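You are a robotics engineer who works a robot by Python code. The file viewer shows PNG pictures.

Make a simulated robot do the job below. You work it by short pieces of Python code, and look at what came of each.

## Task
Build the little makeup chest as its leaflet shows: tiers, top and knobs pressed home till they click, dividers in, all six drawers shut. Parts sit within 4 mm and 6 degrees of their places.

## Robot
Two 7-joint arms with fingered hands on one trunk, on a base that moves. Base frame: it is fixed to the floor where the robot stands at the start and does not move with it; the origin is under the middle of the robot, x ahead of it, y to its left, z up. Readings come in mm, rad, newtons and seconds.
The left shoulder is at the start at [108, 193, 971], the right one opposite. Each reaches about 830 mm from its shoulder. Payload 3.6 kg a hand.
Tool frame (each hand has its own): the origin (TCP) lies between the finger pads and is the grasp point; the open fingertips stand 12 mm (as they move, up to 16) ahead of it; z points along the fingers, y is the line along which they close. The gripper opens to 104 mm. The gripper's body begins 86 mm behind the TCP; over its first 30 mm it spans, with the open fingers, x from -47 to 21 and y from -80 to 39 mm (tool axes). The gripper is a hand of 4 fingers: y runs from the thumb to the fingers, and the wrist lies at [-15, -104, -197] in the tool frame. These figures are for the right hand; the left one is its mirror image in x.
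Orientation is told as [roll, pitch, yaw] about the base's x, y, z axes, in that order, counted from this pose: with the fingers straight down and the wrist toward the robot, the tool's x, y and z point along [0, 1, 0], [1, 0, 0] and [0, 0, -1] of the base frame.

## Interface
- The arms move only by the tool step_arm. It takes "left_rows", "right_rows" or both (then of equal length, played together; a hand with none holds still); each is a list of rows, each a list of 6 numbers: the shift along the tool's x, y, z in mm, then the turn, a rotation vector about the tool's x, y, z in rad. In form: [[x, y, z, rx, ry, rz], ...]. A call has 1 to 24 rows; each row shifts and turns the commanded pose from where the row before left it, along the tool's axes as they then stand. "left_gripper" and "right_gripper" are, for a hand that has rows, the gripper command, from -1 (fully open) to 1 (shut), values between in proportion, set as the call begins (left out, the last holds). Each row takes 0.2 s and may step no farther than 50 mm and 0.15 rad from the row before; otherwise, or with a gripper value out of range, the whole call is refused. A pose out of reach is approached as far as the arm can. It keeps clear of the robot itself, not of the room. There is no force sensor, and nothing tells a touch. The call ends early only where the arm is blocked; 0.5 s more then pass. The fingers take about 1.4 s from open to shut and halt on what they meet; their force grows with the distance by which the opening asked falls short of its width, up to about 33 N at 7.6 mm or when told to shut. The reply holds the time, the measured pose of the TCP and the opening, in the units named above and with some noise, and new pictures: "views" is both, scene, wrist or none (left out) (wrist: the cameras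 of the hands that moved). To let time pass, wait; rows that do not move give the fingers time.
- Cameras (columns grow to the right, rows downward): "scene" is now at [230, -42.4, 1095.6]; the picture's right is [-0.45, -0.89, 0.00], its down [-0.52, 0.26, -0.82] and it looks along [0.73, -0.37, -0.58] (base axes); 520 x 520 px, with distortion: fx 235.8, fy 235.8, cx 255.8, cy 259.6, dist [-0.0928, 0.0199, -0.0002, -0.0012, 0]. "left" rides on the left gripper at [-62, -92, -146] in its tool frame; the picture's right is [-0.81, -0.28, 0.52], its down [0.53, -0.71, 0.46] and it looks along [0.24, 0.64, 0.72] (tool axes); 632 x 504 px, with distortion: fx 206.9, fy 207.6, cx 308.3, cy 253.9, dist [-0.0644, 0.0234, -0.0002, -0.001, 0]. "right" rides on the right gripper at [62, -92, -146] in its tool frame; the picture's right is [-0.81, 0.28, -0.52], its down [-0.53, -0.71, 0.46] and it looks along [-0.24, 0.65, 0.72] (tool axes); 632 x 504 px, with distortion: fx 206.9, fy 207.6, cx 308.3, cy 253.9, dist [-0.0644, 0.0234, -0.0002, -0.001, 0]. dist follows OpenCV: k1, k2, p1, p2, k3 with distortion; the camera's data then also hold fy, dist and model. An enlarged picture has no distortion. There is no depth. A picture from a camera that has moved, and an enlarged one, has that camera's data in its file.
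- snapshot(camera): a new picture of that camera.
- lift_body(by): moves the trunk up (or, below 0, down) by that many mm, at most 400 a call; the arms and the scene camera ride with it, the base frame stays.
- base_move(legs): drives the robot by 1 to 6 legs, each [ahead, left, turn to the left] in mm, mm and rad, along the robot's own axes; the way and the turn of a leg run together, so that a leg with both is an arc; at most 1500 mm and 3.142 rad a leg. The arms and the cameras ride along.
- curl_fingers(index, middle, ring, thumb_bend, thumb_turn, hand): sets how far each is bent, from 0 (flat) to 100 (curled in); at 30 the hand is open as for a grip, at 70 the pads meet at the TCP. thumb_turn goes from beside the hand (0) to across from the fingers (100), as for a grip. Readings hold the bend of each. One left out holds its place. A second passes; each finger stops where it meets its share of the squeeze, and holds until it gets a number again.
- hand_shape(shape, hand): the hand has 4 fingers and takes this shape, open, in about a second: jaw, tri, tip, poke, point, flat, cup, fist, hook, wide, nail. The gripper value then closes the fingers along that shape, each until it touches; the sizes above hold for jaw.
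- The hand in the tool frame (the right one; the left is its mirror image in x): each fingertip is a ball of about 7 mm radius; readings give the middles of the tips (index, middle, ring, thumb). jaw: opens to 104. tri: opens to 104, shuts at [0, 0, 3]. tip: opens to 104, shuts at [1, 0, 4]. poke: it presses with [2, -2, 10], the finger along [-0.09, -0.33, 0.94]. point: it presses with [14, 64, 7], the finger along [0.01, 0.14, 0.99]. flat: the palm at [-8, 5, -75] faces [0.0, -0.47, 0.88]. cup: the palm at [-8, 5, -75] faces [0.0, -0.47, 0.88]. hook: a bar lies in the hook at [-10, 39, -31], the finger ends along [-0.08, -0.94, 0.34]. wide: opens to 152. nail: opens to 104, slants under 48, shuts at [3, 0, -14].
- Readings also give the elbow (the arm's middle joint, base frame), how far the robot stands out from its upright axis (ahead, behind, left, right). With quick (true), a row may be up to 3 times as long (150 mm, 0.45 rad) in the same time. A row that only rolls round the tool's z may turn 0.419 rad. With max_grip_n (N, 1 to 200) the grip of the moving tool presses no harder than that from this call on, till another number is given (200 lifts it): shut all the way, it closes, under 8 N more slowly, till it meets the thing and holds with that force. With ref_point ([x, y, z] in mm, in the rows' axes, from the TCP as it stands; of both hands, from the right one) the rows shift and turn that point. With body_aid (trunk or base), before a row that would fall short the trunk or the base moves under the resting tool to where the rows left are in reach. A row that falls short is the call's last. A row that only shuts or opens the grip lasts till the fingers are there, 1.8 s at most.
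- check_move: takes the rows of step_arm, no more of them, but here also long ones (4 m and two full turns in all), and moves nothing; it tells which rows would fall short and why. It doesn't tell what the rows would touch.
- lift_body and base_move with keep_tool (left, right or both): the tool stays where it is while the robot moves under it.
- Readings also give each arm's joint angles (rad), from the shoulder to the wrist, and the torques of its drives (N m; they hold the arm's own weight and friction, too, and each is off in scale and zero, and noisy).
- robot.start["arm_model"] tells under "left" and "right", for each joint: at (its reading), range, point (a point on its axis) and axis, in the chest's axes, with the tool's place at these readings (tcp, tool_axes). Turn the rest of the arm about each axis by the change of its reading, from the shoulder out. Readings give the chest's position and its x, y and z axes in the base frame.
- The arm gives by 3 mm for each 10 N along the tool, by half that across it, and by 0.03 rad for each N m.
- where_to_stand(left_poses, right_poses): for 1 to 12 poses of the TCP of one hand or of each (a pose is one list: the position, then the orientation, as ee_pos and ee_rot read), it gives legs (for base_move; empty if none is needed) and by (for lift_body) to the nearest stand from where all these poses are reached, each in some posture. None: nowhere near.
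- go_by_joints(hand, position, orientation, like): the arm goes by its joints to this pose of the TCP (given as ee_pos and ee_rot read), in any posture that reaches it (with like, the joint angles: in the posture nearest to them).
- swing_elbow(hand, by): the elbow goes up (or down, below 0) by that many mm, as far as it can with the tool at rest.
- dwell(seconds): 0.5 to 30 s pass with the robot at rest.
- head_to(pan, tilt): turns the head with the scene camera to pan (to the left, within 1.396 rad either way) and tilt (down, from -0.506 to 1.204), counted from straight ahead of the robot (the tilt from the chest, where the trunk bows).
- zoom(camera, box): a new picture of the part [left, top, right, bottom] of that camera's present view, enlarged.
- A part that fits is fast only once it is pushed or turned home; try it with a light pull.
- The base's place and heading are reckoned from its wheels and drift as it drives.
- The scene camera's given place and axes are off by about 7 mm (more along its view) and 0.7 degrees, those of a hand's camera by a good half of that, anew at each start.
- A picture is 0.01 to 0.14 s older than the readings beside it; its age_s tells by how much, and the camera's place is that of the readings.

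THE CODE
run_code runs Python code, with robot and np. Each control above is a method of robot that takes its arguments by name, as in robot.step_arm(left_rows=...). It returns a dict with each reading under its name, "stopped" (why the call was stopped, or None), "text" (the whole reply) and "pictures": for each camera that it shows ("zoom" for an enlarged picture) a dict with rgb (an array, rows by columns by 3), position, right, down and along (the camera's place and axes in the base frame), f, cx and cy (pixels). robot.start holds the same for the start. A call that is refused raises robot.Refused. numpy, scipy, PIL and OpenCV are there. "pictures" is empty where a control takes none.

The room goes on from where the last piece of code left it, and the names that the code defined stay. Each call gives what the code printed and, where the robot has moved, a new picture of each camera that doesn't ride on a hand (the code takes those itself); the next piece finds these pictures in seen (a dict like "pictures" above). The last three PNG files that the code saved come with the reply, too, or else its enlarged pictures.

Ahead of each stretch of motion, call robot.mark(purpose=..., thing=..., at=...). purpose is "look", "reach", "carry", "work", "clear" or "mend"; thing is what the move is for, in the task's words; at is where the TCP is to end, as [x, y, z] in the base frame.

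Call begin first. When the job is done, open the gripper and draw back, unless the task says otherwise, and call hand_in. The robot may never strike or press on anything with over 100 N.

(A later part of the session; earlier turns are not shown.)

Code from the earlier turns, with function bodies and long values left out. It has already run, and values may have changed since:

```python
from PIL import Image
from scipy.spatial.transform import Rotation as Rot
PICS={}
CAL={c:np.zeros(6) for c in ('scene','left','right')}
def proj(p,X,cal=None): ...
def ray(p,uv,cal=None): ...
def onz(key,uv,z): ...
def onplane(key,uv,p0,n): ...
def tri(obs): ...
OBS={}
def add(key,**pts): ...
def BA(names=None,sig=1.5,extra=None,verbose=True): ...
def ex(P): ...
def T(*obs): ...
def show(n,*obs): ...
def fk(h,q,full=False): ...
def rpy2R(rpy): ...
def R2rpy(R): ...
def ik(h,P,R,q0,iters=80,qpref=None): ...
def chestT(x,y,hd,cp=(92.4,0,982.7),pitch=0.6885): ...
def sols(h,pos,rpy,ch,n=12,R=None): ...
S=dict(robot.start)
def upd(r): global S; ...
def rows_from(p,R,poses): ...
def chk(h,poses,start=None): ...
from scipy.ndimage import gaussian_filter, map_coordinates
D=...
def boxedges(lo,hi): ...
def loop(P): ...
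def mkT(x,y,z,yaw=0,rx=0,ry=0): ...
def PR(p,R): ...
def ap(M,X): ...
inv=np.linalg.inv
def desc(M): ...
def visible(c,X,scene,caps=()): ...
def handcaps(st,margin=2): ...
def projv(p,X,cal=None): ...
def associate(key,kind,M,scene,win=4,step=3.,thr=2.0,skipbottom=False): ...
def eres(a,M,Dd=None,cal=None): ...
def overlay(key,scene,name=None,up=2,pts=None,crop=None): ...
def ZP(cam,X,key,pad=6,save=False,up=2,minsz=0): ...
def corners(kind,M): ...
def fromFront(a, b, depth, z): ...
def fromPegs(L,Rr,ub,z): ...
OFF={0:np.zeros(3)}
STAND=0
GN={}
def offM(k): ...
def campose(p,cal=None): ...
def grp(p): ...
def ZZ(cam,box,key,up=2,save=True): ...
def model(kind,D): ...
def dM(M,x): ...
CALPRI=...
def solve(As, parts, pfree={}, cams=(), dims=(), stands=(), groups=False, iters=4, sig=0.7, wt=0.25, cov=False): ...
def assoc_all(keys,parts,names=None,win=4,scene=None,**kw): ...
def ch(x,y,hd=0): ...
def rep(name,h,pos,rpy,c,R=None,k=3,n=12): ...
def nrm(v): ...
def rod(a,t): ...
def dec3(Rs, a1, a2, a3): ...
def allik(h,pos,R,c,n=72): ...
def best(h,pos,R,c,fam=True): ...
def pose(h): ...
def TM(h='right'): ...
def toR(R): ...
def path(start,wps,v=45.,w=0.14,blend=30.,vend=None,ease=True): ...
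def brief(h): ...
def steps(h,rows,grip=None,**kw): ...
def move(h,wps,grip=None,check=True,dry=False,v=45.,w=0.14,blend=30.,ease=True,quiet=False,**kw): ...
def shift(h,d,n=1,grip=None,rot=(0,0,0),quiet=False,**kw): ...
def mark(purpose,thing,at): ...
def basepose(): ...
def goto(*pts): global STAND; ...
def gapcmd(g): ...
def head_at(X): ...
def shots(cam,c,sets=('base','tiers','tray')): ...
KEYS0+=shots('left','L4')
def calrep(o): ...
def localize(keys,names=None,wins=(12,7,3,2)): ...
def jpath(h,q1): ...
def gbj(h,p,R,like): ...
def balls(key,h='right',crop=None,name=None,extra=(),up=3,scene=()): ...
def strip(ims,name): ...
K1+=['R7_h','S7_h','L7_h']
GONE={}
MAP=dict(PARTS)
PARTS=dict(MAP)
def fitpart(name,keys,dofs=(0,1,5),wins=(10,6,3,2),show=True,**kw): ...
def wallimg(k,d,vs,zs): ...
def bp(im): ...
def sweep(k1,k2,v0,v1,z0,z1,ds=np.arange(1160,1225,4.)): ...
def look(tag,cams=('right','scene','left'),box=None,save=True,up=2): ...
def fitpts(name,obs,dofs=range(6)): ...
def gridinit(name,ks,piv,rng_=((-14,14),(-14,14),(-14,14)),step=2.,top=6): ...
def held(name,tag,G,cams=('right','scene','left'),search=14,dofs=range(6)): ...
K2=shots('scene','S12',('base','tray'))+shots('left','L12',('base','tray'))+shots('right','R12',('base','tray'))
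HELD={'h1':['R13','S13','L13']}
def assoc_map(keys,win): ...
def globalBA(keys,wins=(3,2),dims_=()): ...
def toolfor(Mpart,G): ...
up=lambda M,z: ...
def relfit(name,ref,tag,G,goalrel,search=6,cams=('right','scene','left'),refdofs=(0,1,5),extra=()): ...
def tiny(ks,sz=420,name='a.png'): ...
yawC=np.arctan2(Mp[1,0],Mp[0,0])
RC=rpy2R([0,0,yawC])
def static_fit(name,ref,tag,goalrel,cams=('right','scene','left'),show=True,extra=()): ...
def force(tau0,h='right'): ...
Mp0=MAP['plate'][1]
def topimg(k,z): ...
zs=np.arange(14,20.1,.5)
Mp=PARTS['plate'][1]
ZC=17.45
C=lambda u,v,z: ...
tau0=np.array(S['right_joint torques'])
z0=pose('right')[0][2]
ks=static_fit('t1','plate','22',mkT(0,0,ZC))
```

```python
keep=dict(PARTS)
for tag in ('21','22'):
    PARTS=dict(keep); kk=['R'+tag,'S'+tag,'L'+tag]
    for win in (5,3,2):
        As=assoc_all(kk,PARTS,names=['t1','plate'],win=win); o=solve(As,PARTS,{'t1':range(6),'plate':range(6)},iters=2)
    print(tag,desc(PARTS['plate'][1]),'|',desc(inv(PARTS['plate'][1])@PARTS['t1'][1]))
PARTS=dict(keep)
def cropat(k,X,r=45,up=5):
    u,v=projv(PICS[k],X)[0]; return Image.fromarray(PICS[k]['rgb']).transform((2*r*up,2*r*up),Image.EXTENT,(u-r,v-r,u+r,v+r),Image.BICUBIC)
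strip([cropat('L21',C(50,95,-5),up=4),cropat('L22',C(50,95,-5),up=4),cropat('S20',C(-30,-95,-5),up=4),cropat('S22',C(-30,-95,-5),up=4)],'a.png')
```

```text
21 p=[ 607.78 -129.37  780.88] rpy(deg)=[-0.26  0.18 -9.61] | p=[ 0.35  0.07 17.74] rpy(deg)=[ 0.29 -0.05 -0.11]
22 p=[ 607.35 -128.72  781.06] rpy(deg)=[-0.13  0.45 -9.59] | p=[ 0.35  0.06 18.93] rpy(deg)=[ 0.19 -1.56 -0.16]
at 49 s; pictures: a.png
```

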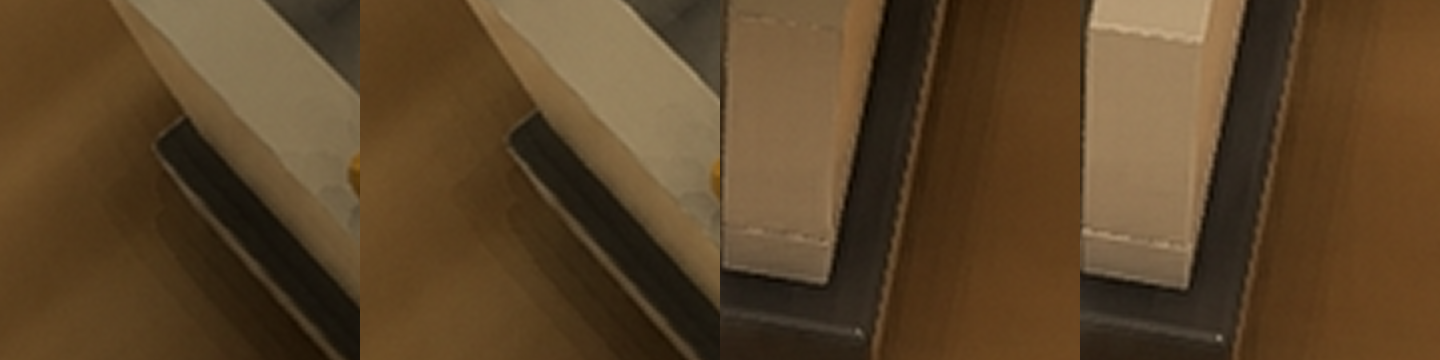

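```python
def snapbox(cam,X):
    p=robot.snapshot(camera=cam)['pictures'][cam]; p['cam']=cam; uv=projv(p,np.array(X,float)); return [uv[:,0].min(),uv[:,1].min(),uv[:,0].max(),uv[:,1].max()]
bx=snapbox('left',[C(70,110,-20),C(10,85,20),C(70,85,20)]); bx2=snapbox('scene',[C(70,-110,-20),C(10,-80,20),C(70,-80,20)])
ZZ('left',bx,'a1',save=False); ZZ('scene',bx2,'b1',save=False)
shift('right',[0,0,-5],n=2,quiet=True)
shift('right',[0,0,0],n=1,grip=gapcmd(26),max_grip_n=200)
ZZ('left',bx,'a2',save=False); ZZ('scene',bx2,'b2',save=False)
ks=static_fit('t1','plate','23',mkT(0,0,ZC))
def ana(k1,k2):
    a=PICS[k1]['rgb'].mean(2); b=PICS[k2]['rgb'].mean(2); return Image.fromarray(np.clip(np.stack([a,b,b],-1)*2,0,255).astype(np.uint8))
strip([ana('a1','a2'),ana('b1','b2')],'a.png')
```

```text
right t 50.9 p [ 654.9  -137.82  829.2 ] rpy [-0.23 -0.06 -9.38] gap 24.7 q [ 2.14  0.1  -1.76  1.4   0.93 -1.35  1.6 ] elb [439.2, -391.9, 1078.3] 
t1 rel p=[0.37 0.08 0.51] rpy(deg)=[ 0.07  0.01 -0.18] med 0.24 inl 0.93 n 1638 | plate p=[ 607.75 -128.62  781.19] rpy(deg)=[ 0.    0.   -9.57]
at 51 s; pictures: scene, a.png
```

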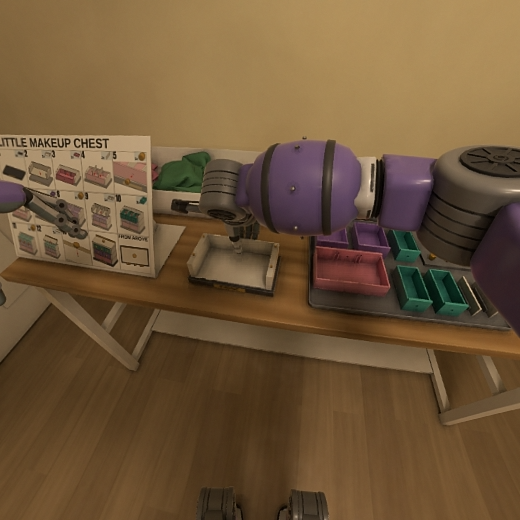

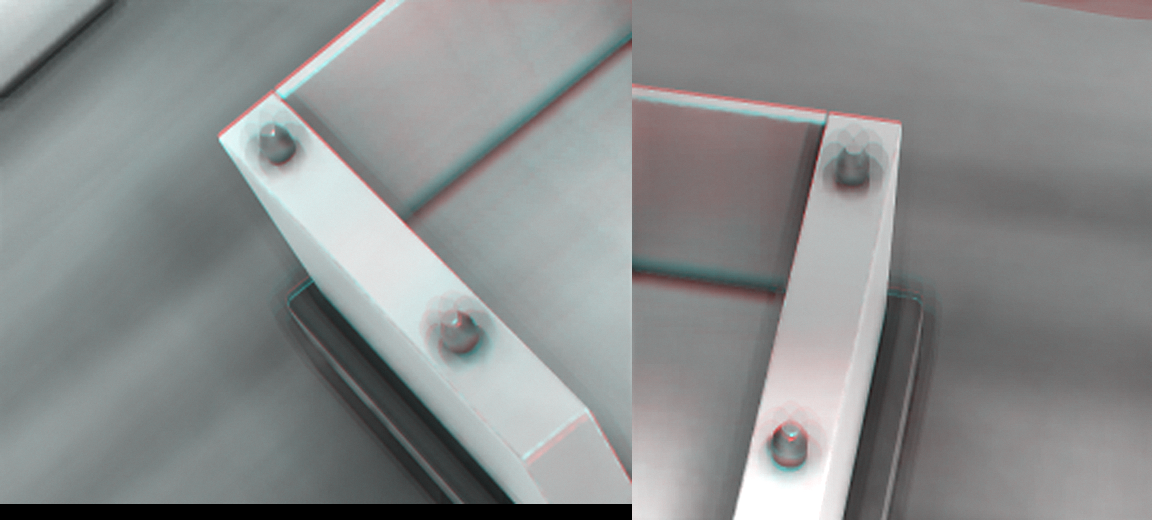

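```python
ZC=17.95; HT=43.15
PARTS['t1']=('t1',PARTS['plate'][1]@mkT(0.35,0.05,ZC))
p,R=pose('right')
mark('clear','bottom tier',p+[-10,-30,65])
move('right',[(p+[0,0,35],R),(p+[-10,-30,65],R)],v=35,blend=15)
r=upd(robot.hand_shape(shape='tri',hand='right')); print(S['right_fingertips'],S['right_bend'])
ks=shots('scene','S24',('tray',))+shots('left','L24',('tray',))
fitpart('pink',ks,wins=(6,3,2))
Mk=PARTS['pink'][1]; yawK=np.arctan2(Mk[1,0],Mk[0,0]); print(np.degrees(yawK))
gk=ap(Mk,[46.7,0,22]); p,R=pose('right')
wps=[((p+gk)/2+[0,0,45],[0,0,(yawK+yawC)/2]),(gk+[0,0,45],[0,0,yawK])]
move('right',wps,dry=True)
print(best('right',gk,[0,0,yawK],ch(*basepose())))
ks=look('24',save=False); tiny(ks,400)
```

```text
right t 52.2 p [ 644.29 -168.95  895.8 ] rpy [-0.11 -0.06 -9.38] gap 25.2 q [ 2.25  0.23 -1.7   1.56  1.02 -1.44  1.57] elb [438.0, -430.4, 1120.9] 
[[8.5, 55.5, 3.5], [-9.1, 58.9, 4.6], [-25.9, -8.0, -51.3], [0.3, -59.7, 1.5]] [32.0, 30.0, 93.0, 33.0, 97.0]
pink p=[ 599.99 -384.15  785.21] rpy(deg)=[  0.     0.   172.82] 880 0.44 0.79 [('S24_tray', 439, 0.22), ('L24_tray', 441, 0.71)]
172.8183878590093
25 rows: every row is in reach
(np.float64(0.36646926441775607), array([ 2.3 ,  0.43, -2.19,  1.16,  2.36, -1.64, -2.49]), array([ 424.87, -504.29, 1116.54]))
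at 53 s; pictures: scene, a.png
```

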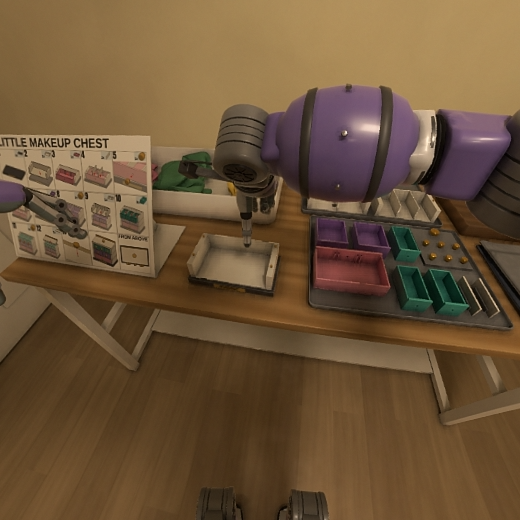

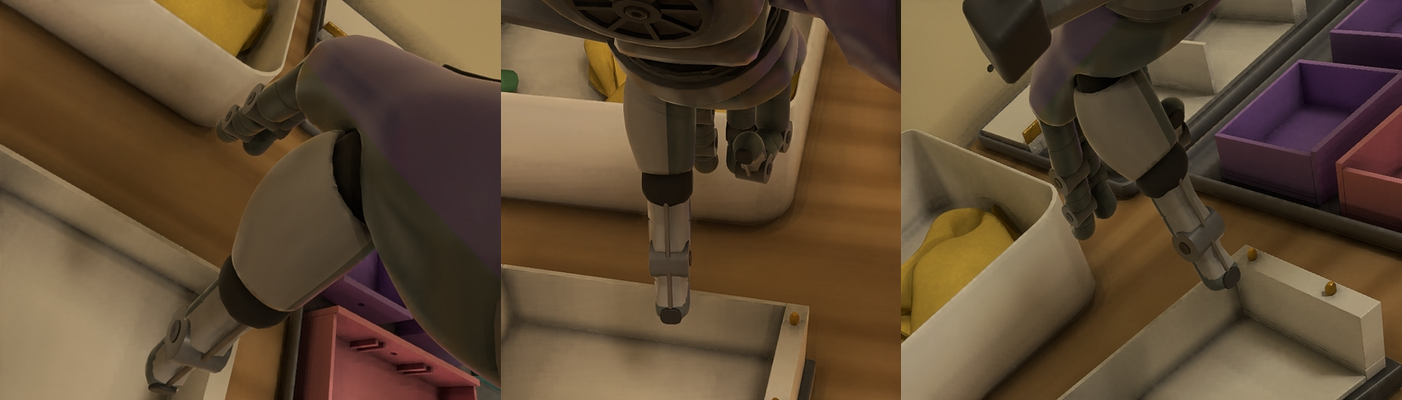

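```python
mark('reach','pink drawer',gk)
wps=[((p+gk)/2+[0,0,45],[0,0,(yawK+yawC)/2]),(gk+[0,0,36],[0,0,yawK])]
move('right',wps,grip=gapcmd(28),w=0.149)
print(S['right_fingertips'])
C_=corners(*PARTS['pink']); ks=look('25',box=np.vstack([C_+[0,0,40],C_-[0,0,5]]),save=False)
K3=ks+shots('right','R25',('tray','tiers','base'))
for k in ks:
    keep=PARTS['pink']; fitpart('pink',[k],wins=(10,6,3,2)); PARTS['pink']=keep
strip([balls(k,scene=[PARTS['pink']],up=2) for k in ks],'a.png')
```

```text
right t 58.2 p [ 552.09 -376.23  843.1 ] rpy [ -0.4   -0.11 172.93] gap 26.8 q [ 2.11  0.53 -1.68  1.18  2.06 -1.89 -2.32] elb [413.2, -523.4, 1073.3] 
[[8.9, 20.7, 4.8], [-8.5, 20.8, 3.8], [-25.1, -7.8, -56.9], [-0.4, -22.1, 2.5]]
pink p=[ 598.13 -383.45  785.21] rpy(deg)=[  0.     0.   173.11] 214 0.66 0.6 [('R25', 214, 0.66)]
pink p=[ 600.08 -384.36  785.21] rpy(deg)=[  0.     0.   172.86] 330 0.2 0.98 [('S25', 330, 0.2)]
pink p=[ 599.35 -382.57  785.21] rpy(deg)=[  0.     0.   172.86] 326 0.2 0.96 [('L25', 326, 0.2)]
at 58 s; pictures: scene, a.png
```

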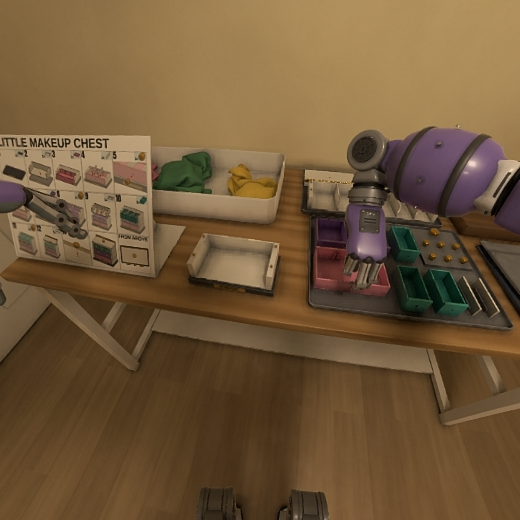

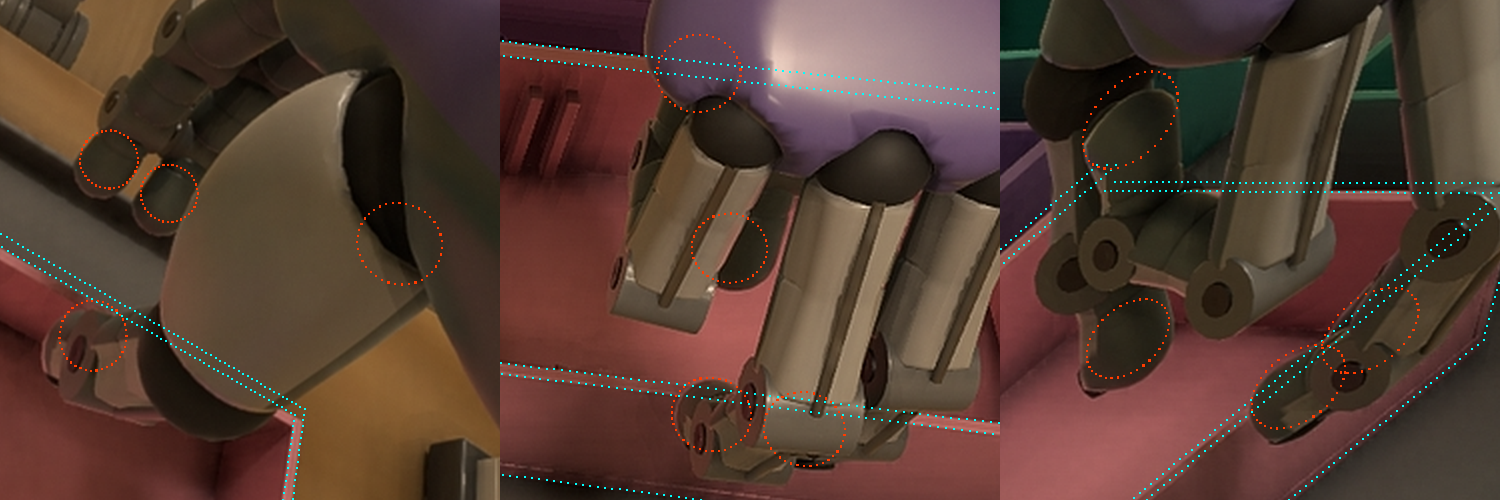

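```python
K3+=shots('scene','S25',('tray',))+shots('left','L25',('tray',))
for k in K3: GONE[k]=['t1','plate']
CALPRI['right'][:3]=2.5
As=globalBA(KEYS0+K1+K2+K3,wins=(6,3,2))
for g_ in GN:
    if g_[1] in (30.9,S['t']): print(g_,GN[g_][:3],np.degrees(GN[g_][3:]))
for k in K3: print(k,np.median(np.abs(np.concatenate([[0]]+[eres(a,MAP[a['part']][1]) for a in As if a['key']==k]))).round(2),end='; ')
print(OFF[2], desc(MAP['plate'][1]), desc(MAP['pink'][1]))
strip([balls(k,scene=[MAP['pink']],up=2) for k in ('R25','S25','L25')],'a.png')
strip([balls(k,up=2) for k in ('R7_h','S7_h','L7_h')],'b.png')
```

```text
71843 0.193 0.817
71970 0.169 0.904
71121 0.163 0.93
scene [-7.87 -1.97  4.99] [-0.44 -0.45  0.19] [0.18 0.85 0.67 0.02 0.02 0.02]
left [7.17 0.   2.7 ] [-0.26 -0.11 -0.35] [0.59 0.5  0.77 0.02 0.02 0.02]
right [ 1.43 -1.26 -0.63] [-0.12 -0.28  0.3 ] [0.53 0.48 0.81 0.02 0.02 0.02]
('left', 30.9) [-0.37 -0.41 -0.19] [ 0.05 -0.01 -0.  ]
('scene', 30.9) [ 0.09 -0.14 -0.09] [ 0.   -0.01  0.03]
('right', 30.9) [-0.81  0.15  0.54] [ 0.06 -0.05  0.02]
('scene', 58.2) [-0.06 -0.09 -0.01] [ 0.    0.01 -0.  ]
('right', 58.2) [ 0.32 -0.53 -0.75] [0.02 0.03 0.  ]
('left', 58.2) [ 0.14 -0.15 -0.39] [ 0.05  0.03 -0.03]
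R25 0.63; S25 0.19; L25 0.22; R25_tray 0.35; R25_tiers 0.38; R25_base 0.14; S25_tray 0.14; L25_tray 0.21; [ 6.23 -2.55 -0.01] p=[ 608.   -129.05  779.65] rpy(deg)=[ 0.    0.   -9.52] p=[ 600.08 -384.12  783.64] rpy(deg)=[  0.     0.   172.88]
at 58 s; pictures: a.png, b.png
```

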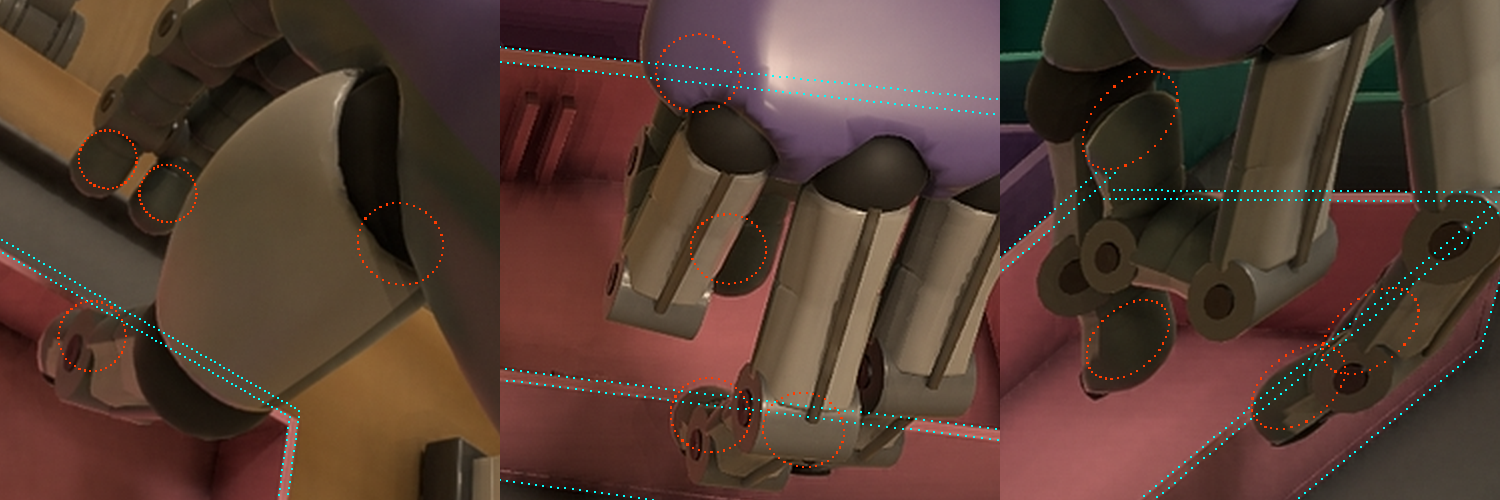

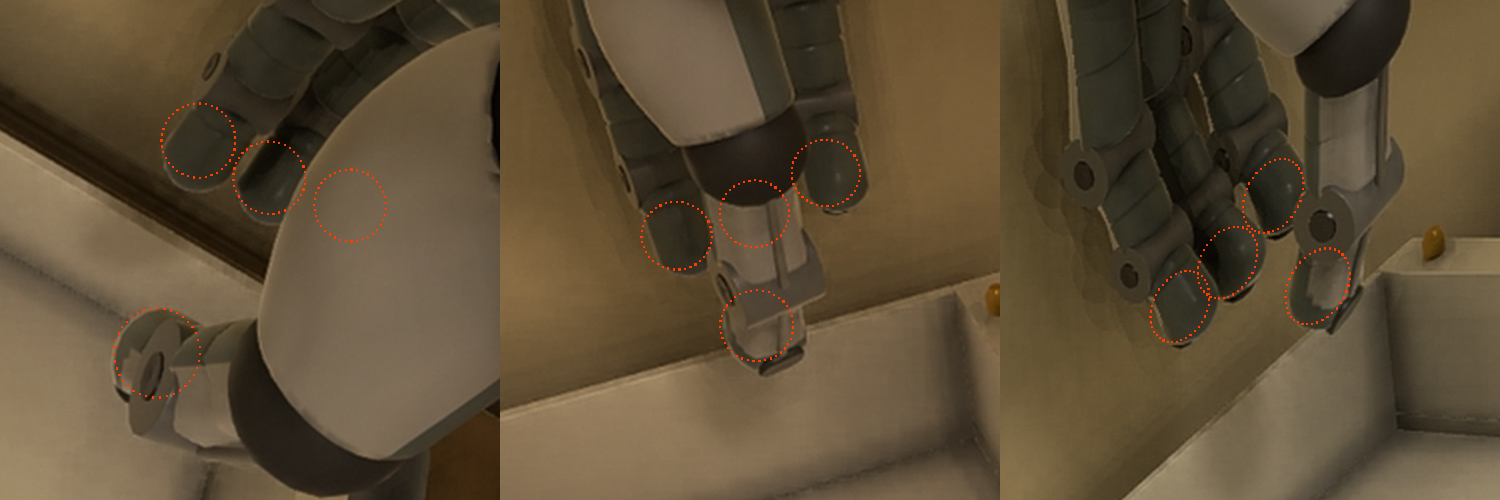

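```python
dz=782.0-MAP['plate'][1][2,3]
for c,k in (('scene','S12_base'),('left','L12_base'),('right','R7_h')):
    CAL[c][:3]+=campose(PICS[k])[1].T@np.array([0,0,dz])
for n in MAP: MAP[n]=(MAP[n][0],dM(MAP[n][1],[0,0,dz,0,0,0]))
GSIG=[0.4,0.001]
def globalBA(keys,wins=(3,2),dims_=()):
    pf={n:([0,1,2,5] if n not in HELD else list(range(6))) for n in MAP}; pf['plate']=[0,1,5]
    for win in wins:
        As=assoc_map(keys,win); st=sorted({PICS[k]['stand'] for k in keys}-{0})
        o=solve(As,MAP,pf,cams=['scene','left','right'],dims=dims_,stands=st,groups=True,iters=2); print(o['n'],round(o['med'],3),round(o['inl'],3))
    calrep(o); return As
As=globalBA(KEYS0+K1+K2+K3,wins=(3,2),dims_=[d for d in D if d[0] in 'dw'])
print({k:round(float(v),2) for k,v in D.items()})
print(OFF[2], desc(MAP['plate'][1]), desc(MAP['pink'][1]))
for n in MAP:
    if n not in HELD and n!='t1': PARTS[n]=MAP[n]
PARTS['t1']=('t1',PARTS['plate'][1]@mkT(0.35,0.05,ZC))
strip([balls(k,scene=[MAP['pink']],up=2) for k in ('R25','S25','L25')],'a.png')
```

```text
71987 0.168 0.906
70524 0.161 0.931
scene [-7.78 -3.87  3.5 ] [-0.45 -0.45  0.2 ] [0.31 0.23 0.25 0.03 0.03 0.03]
left [ 5.99 -1.12  0.88] [-0.27 -0.11 -0.34] [0.31 0.26 0.28 0.03 0.03 0.03]
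right [ 2.45 -2.12 -2.42] [-0.11 -0.26  0.32] [0.23 0.24 0.21 0.03 0.03 0.03]
{'pW': 191.11, 'pD': 110.59, 'pH': 16.3, 'W': 179.62, 'Dp': 99.81, 'H': 43.09, 'ts': 11.91, 'tb': 3.22, 'tf': 3.0, 'td': 2.91, 'dD': 96.18, 'dh': 33.33, 'dhf': 37.29, 'dt': 2.87, 'dtf': 4.99, 'w1': 153.65, 'w2': 74.26, 'w3': 47.78, 'e': -0.06, 'topH': 13.53, 'railH': 11.37, 'railT': 4.15, 'dvL': 86.03, 'dvH': 27.25, 'dvT': 3.87}
[ 5.89 -2.55 -0.01] p=[ 607.81 -129.1   782.  ] rpy(deg)=[ 0.    0.   -9.54] p=[ 599.8  -384.14  785.97] rpy(deg)=[  0.     0.   172.86]
at 58 s; pictures: a.png
```

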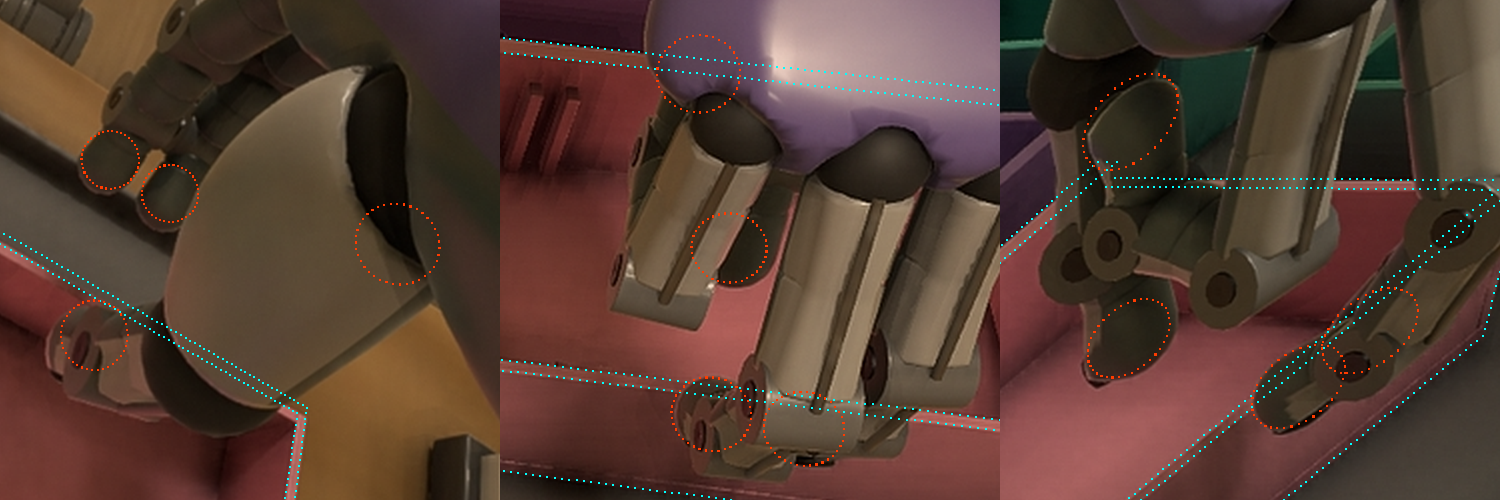

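```python
Mk=PARTS['pink'][1]; yawK=np.arctan2(Mk[1,0],Mk[0,0]); gk=ap(Mk,[46.7,0,22])
for nm,o in (('r1',[(457,515),(561,298),(605,633)]),('r2',[(485,502),(578,311),(627,627)]),('r3',[(641,422),(667,386),(733,598)]),('r4',[(672,407),(684,400),(753,594)])):
    X,r=tri(zip(['L_tray','R_tray','S2_tiers'],o)); print(nm,ap(inv(Mk),X),r)
print('hole',ap(inv(Mk),tri(OBS['pinkhole'].items())[0]),[ap(inv(PARTS[n][1]),tri(OBS[n+'hole'].items())[0]) for n in('g1','g2','g3')])
move('right',[(gk,[0,0,yawK])],v=20)
shift('right',[0,0,0],n=1,grip=1)
print(S['right_fingertips'])
G=inv(TM())@Mk
p,R=pose('right')
mark('carry','pink drawer',C(10,0,26))
move('right',[(p+[-2,0,10],R),(p+[-5,0,70],R)],v=25,blend=5)
G,ks=held('pink','26',G,search=10)
print(S['right_fingertips']); tiny(ks,360)
```

```text
r1 [-40.34 -29.97  29.4 ] [0.33, 0.68, 0.44]
r2 [-39.71 -21.95  29.91] [0.11, 0.37, 0.33]
r3 [-39.75  21.65  29.76] [0.26, 0.87, 0.65]
r4 [-39.83  30.06  29.37] [0.21, 0.64, 0.46]
hole [-43.19   0.11  18.94] [array([-48.23,   0.17,  18.81]), array([-47.71,  -0.45,  18.6 ]), array([-48.15,   0.16,  19.27])]
right t 59.3 p [ 554.89 -378.33  806.7 ] rpy [  0.17  -0.11 172.91] gap 26.8 q [ 2.05  0.51 -1.68  1.14  2.   -1.86 -2.35] elb [413.2, -516.4, 1059.2] 
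right t 60.8 p [ 554.99 -378.53  806.5 ] rpy [  0.17  -0.17 172.91] gap 0.1 q [ 2.05  0.51 -1.69  1.14  2.   -1.86 -2.35] elb [413.2, -516.4, 1059.2] 
[[7.1, 6.1, 3.8], [-10.4, 5.4, 2.7], [-25.0, -6.1, -57.9], [-0.8, -7.2, 2.1]]
right t 62.3 p [ 549.5 -377.6  877.5] rpy [  0.06  -0.23 172.91] gap 0.1 q [ 2.19  0.55 -1.7   1.23  2.12 -1.93 -2.27] elb [409.8, -528.6, 1098.2] 
pink p=[ 596.19 -383.13  855.51] rpy(deg)=[  1.29  -0.6  174.3 ] 773 0.51 0.8 [('R26', 178, 0.51), ('S26', 304, 0.53), ('L26', 291, 0.5)]
in tool p=[ -0.29 -47.1   21.8 ] rpy(deg)=[-178.77    0.37   88.61]
[[8.8, 3.6, 4.0], [-8.5, 5.5, 3.9], [-25.1, -4.5, -65.9], [-0.1, -7.5, 2.9]]
at 62 s; pictures: scene, a.png
```

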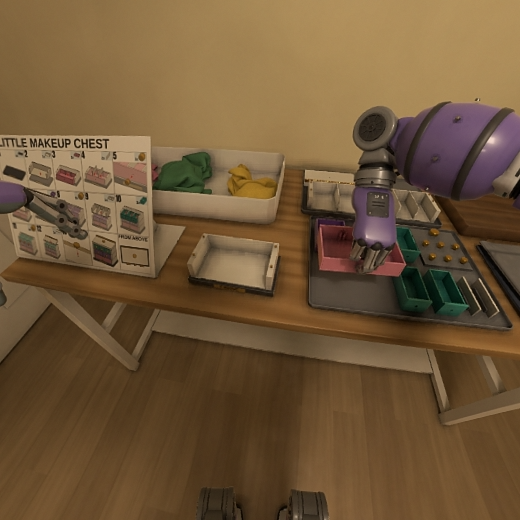

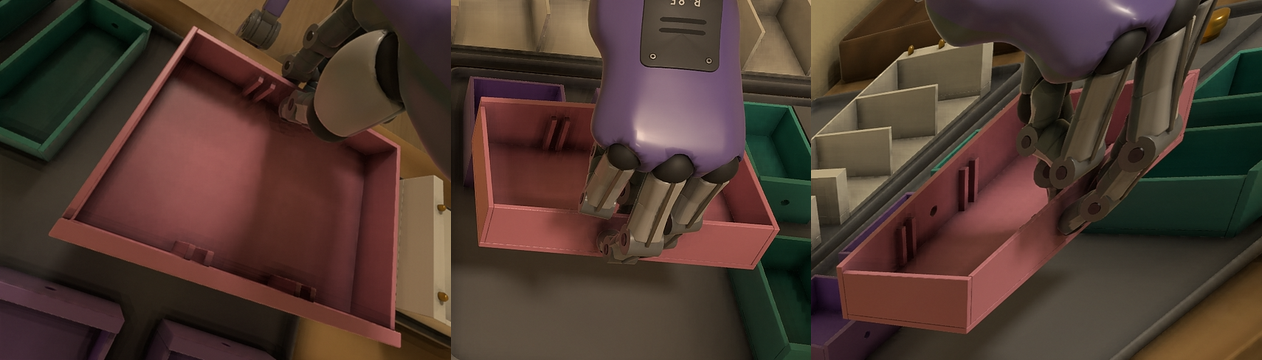

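```python
TF=3.0
def drawerM(tier,u,v=0,dz=0): return PARTS[tier][1]@mkT(u,v,TF+dz)
pre=drawerM('t1',-50-48-9,0,1.8)
pa,Ra=toolfor(pre,G); p,R=pose('right')
mid=((p+pa)/2*[1,1,0]+[-10,0,890],[0,0,(yawK+R2rpy(Ra)[2])/2])
wps=[mid,(pa+[-3,0,55],Ra),(pa,Ra)]
move('right',wps,w=0.13,blend=25)
G,ks=relfit('pink','t1','27',G,mkT(-107,0,TF),search=8,extra=['plate'])
tiny(ks,360)
```

```text
right t 68.8 p [ 550.88 -120.8   822.1 ] rpy [ -1.43  -0.11 -11.18] gap 0.1 q [ 2.38 -0.   -2.04  1.74  1.12 -1.35  2.06] elb [433.1, -361.6, 1151.1] 
[('R27', 'pink', 220, 0.21), ('R27', 't1', 127, 0.16), ('R27', 'plate', 16, 0.77), ('S27', 'pink', 296, 0.21), ('S27', 't1', 80, 0.21), ('S27', 'plate', 80, 0.15), ('L27', 'pink', 299, 0.15), ('L27', 't1', 211, 0.12), ('L27', 'plate', 96, 0.17)]
in tool p=[ -1.25 -48.26  21.46] rpy(deg)=[-178.27    0.31   88.13]
t1 p=[ 607.84 -129.15  799.95] rpy(deg)=[ 0.   0.  -9.8]
error to goal p=[ 1.2  -2.09 -2.36] rpy(deg)=[ 0.29 -0.37  0.49]
at 69 s; pictures: scene, a.png
```

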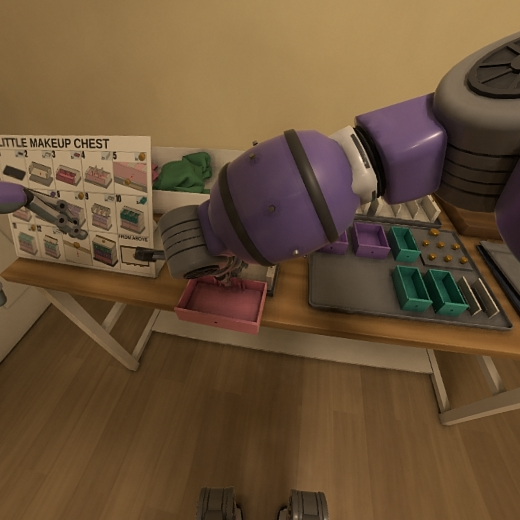

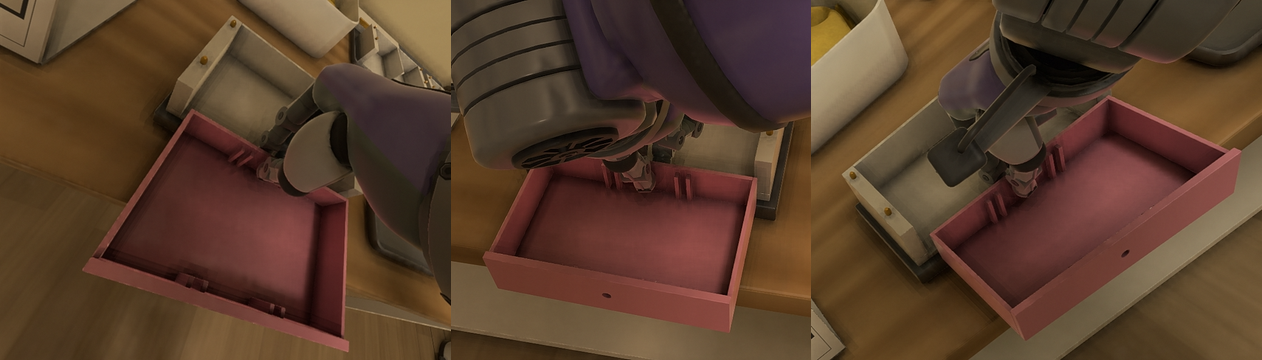

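```python
lib5=r'''
CMD={}
def measO(h): return PR(S[h+'_ee_pos'],rpy2R(S[h+'_ee_rot']))
def blendcmd(h,a=0.3):
    M=measO(h); Cm=CMD[h]; d=M[:3,3]-Cm[:3,3]; rv=Rot.from_matrix(M[:3,:3]@Cm[:3,:3].T).as_rotvec()
    CMD[h]=dM(Cm,np.concatenate([d,rv])*a)
def lag(h='right'): return offM(STAND)[:3,:3]@(measO(h)[:3,3]-CMD[h][:3,3])
def steps(h,rows,grip=None,free=False,**kw):
    CMD.setdefault(h,measO(h))
    for i in range(0,len(rows),24):
        rr=[[float(x) for x in r] for r in rows[i:i+24]]; a={h+'_rows':rr}
        if grip is not None and i==0: a[h+'_gripper']=float(grip)
        r=upd(robot.step_arm(**a,**kw))
        for x in rr: CMD[h]=CMD[h]@PR(x[:3],Rot.from_rotvec(x[3:]).as_matrix())
        if r['stopped']: print(r['text']); CMD[h]=measO(h); break
    if free: blendcmd(h)
    return r
def move(h,wps,grip=None,check=True,dry=False,v=45.,w=0.14,blend=30.,ease=True,quiet=False,rel=False,free=True,**kw):
    CMD.setdefault(h,measO(h)); Mc=offM(STAND)@CMD[h]
    st=pose(h) if rel else (Mc[:3,3],Mc[:3,:3]); ps=path(st,wps,v,w,blend,ease=ease); rows=rows_from(*st,ps)
    if check or dry:
        rr=rows if len(rows)<=24 else rows_from(*st,ps[1::2]+([ps[-1]] if len(ps)%2 else []))
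        t=robot.check_move(**{h+'_rows':rr})['text']
        if dry or 'every row' not in t:
            print(len(rows),'rows:',t.split('\n')[0])
            if dry: return None
            raise RuntimeError('not in reach')
    r=steps(h,rows,grip,free=free,**kw)
    if not quiet: brief(h)
    return r
def brief(h):
    p,R=pose(h); print(h,'t',S['t'],'p',p,'rpy',np.degrees(R2rpy(R)),'gap',S[h+'_finger_gap'],'lag',lag(h) if h in CMD else '','q',np.round(S[h+'_joint angles'],1),'elb',np.round(S[h+'_elbow']),'STOP:'+str(S['stopped']) if S['stopped'] else '')
_goto=goto
def goto(*pts):
    def cT(): return PR(S['chest position'],Rot.from_matrix(np.array(S['chest axes']).T).as_matrix())
    a=cT(); r=_goto(*pts); b=cT()
    for h in CMD: CMD[h]=b@inv(a)@CMD[h]; blendcmd(h,0.5)
    return r
def tiny(ks,sz=360,name='a.png'):
    ims=[]
    for k in ks:
        im=Image.fromarray(PICS[k]['rgb']); ims.append(im.resize((int(im.width*sz/im.height),sz),Image.LANCZOS))
    strip(ims,name)
'''
open('lib5.py','w').write(lib5); exec(lib5)
move('right',[toolfor(drawerM('t1',-101,0,1.8),G)],v=6,w=0.03,rel=True)
G,ks=relfit('pink','t1','28',G,mkT(-101,0,TF),search=0,extra=['plate'])
tiny(ks[1:2],200)
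```

```text
right t 69.7 p [ 557.48 -119.74  826.9 ] rpy [ -1.55   0.57 -11.75] gap 0.1 lag [1.01 0.1  0.67] q [ 2.4 -0.  -2.   1.7  1.1 -1.4  2. ] elb [ 437. -364. 1151.] 
[('R28', 'pink', 130, 0.62), ('R28', 't1', 128, 0.17), ('R28', 'plate', 25, 1.18), ('S28', 'pink', 288, 0.23), ('S28', 't1', 114, 0.15), ('S28', 'plate', 97, 0.2), ('L28', 'pink', 290, 0.17), ('L28', 't1', 215, 0.12), ('L28', 'plate', 96, 0.16)]
in tool p=[ -1.5 -49.3  20.9] rpy(deg)=[-178.42    0.61   88.11]
t1 p=[ 607.65 -129.1   799.95] rpy(deg)=[ 0.    0.   -9.71]
error to goal p=[0.42 0.47 3.59] rpy(deg)=[ 0.05  0.01 -0.14]
at 70 s; pictures: scene, a.png
```

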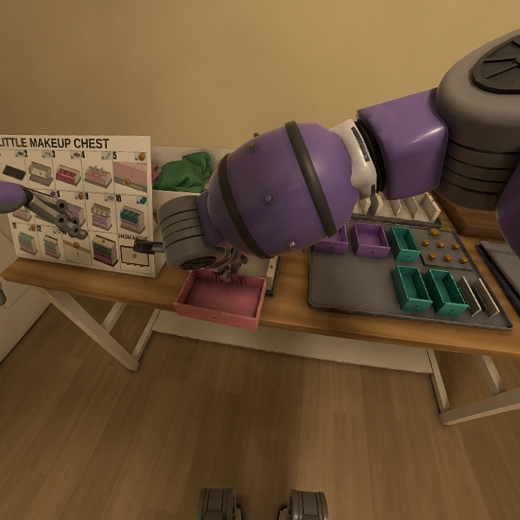

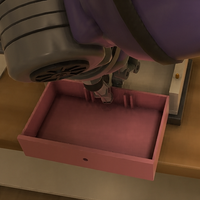

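```python
mark('work','pink drawer',toolfor(drawerM('t1',-39,0,0.5),G)[0])
move('right',[toolfor(drawerM('t1',-90,0,2.5),G),toolfor(drawerM('t1',-39,0,0.6),G)],v=12,w=0.03,rel=True,blend=4,free=False)
G,ks=relfit('pink','t1','29',G,mkT(-39,0,TF),search=0,extra=['plate'])
tiny(ks[1:],300)
```

```text
right t 71.6 p [ 615.01 -132.6   824.3 ] rpy [ -1.66   0.69 -11.75] gap 0.1 lag [-2.13 -2.09  0.81] q [ 2.4  0.  -2.   1.5  1.2 -1.3  1.8] elb [ 436. -370. 1140.] 
[('R29', 'pink', 68, 1.3), ('R29', 't1', 86, 0.98), ('R29', 'plate', 6, 0.7), ('S29', 'pink', 136, 0.88), ('S29', 't1', 145, 0.8), ('S29', 'plate', 53, 0.68), ('L29', 'pink', 133, 0.85), ('L29', 't1', 124, 0.95), ('L29', 'plate', 50, 0.84)]
in tool p=[ -1.42 -49.78  20.01] rpy(deg)=[-178.23    0.4    88.09]
t1 p=[ 607.02 -128.77  799.95] rpy(deg)=[ 0.    0.   -9.08]
error to goal p=[-2.56 -2.18  1.99] rpy(deg)=[ 0.14  0.35 -0.75]
at 72 s; pictures: scene, a.png
```

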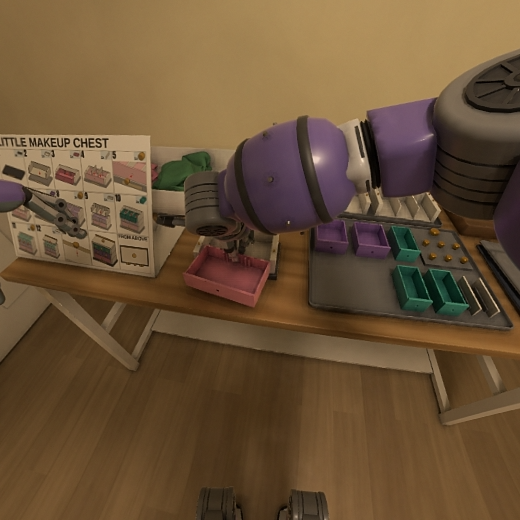

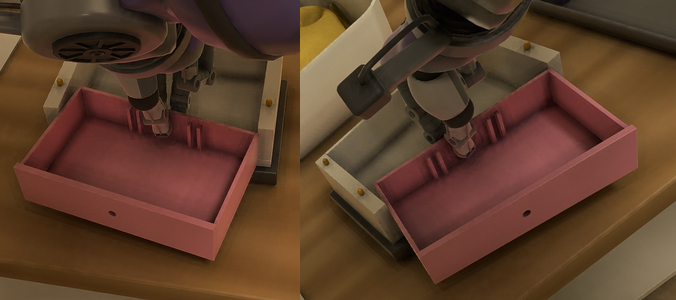

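```python
Mp=PARTS['plate'][1]
box=ap(Mp,[[x,y,z] for x in(-120,100) for y in(-110,110) for z in (0,65)])
ks=look('30',box=box,save=True,up=2)
```

```text
at 72 s; pictures: R30.png, S30.png, L30.png
```

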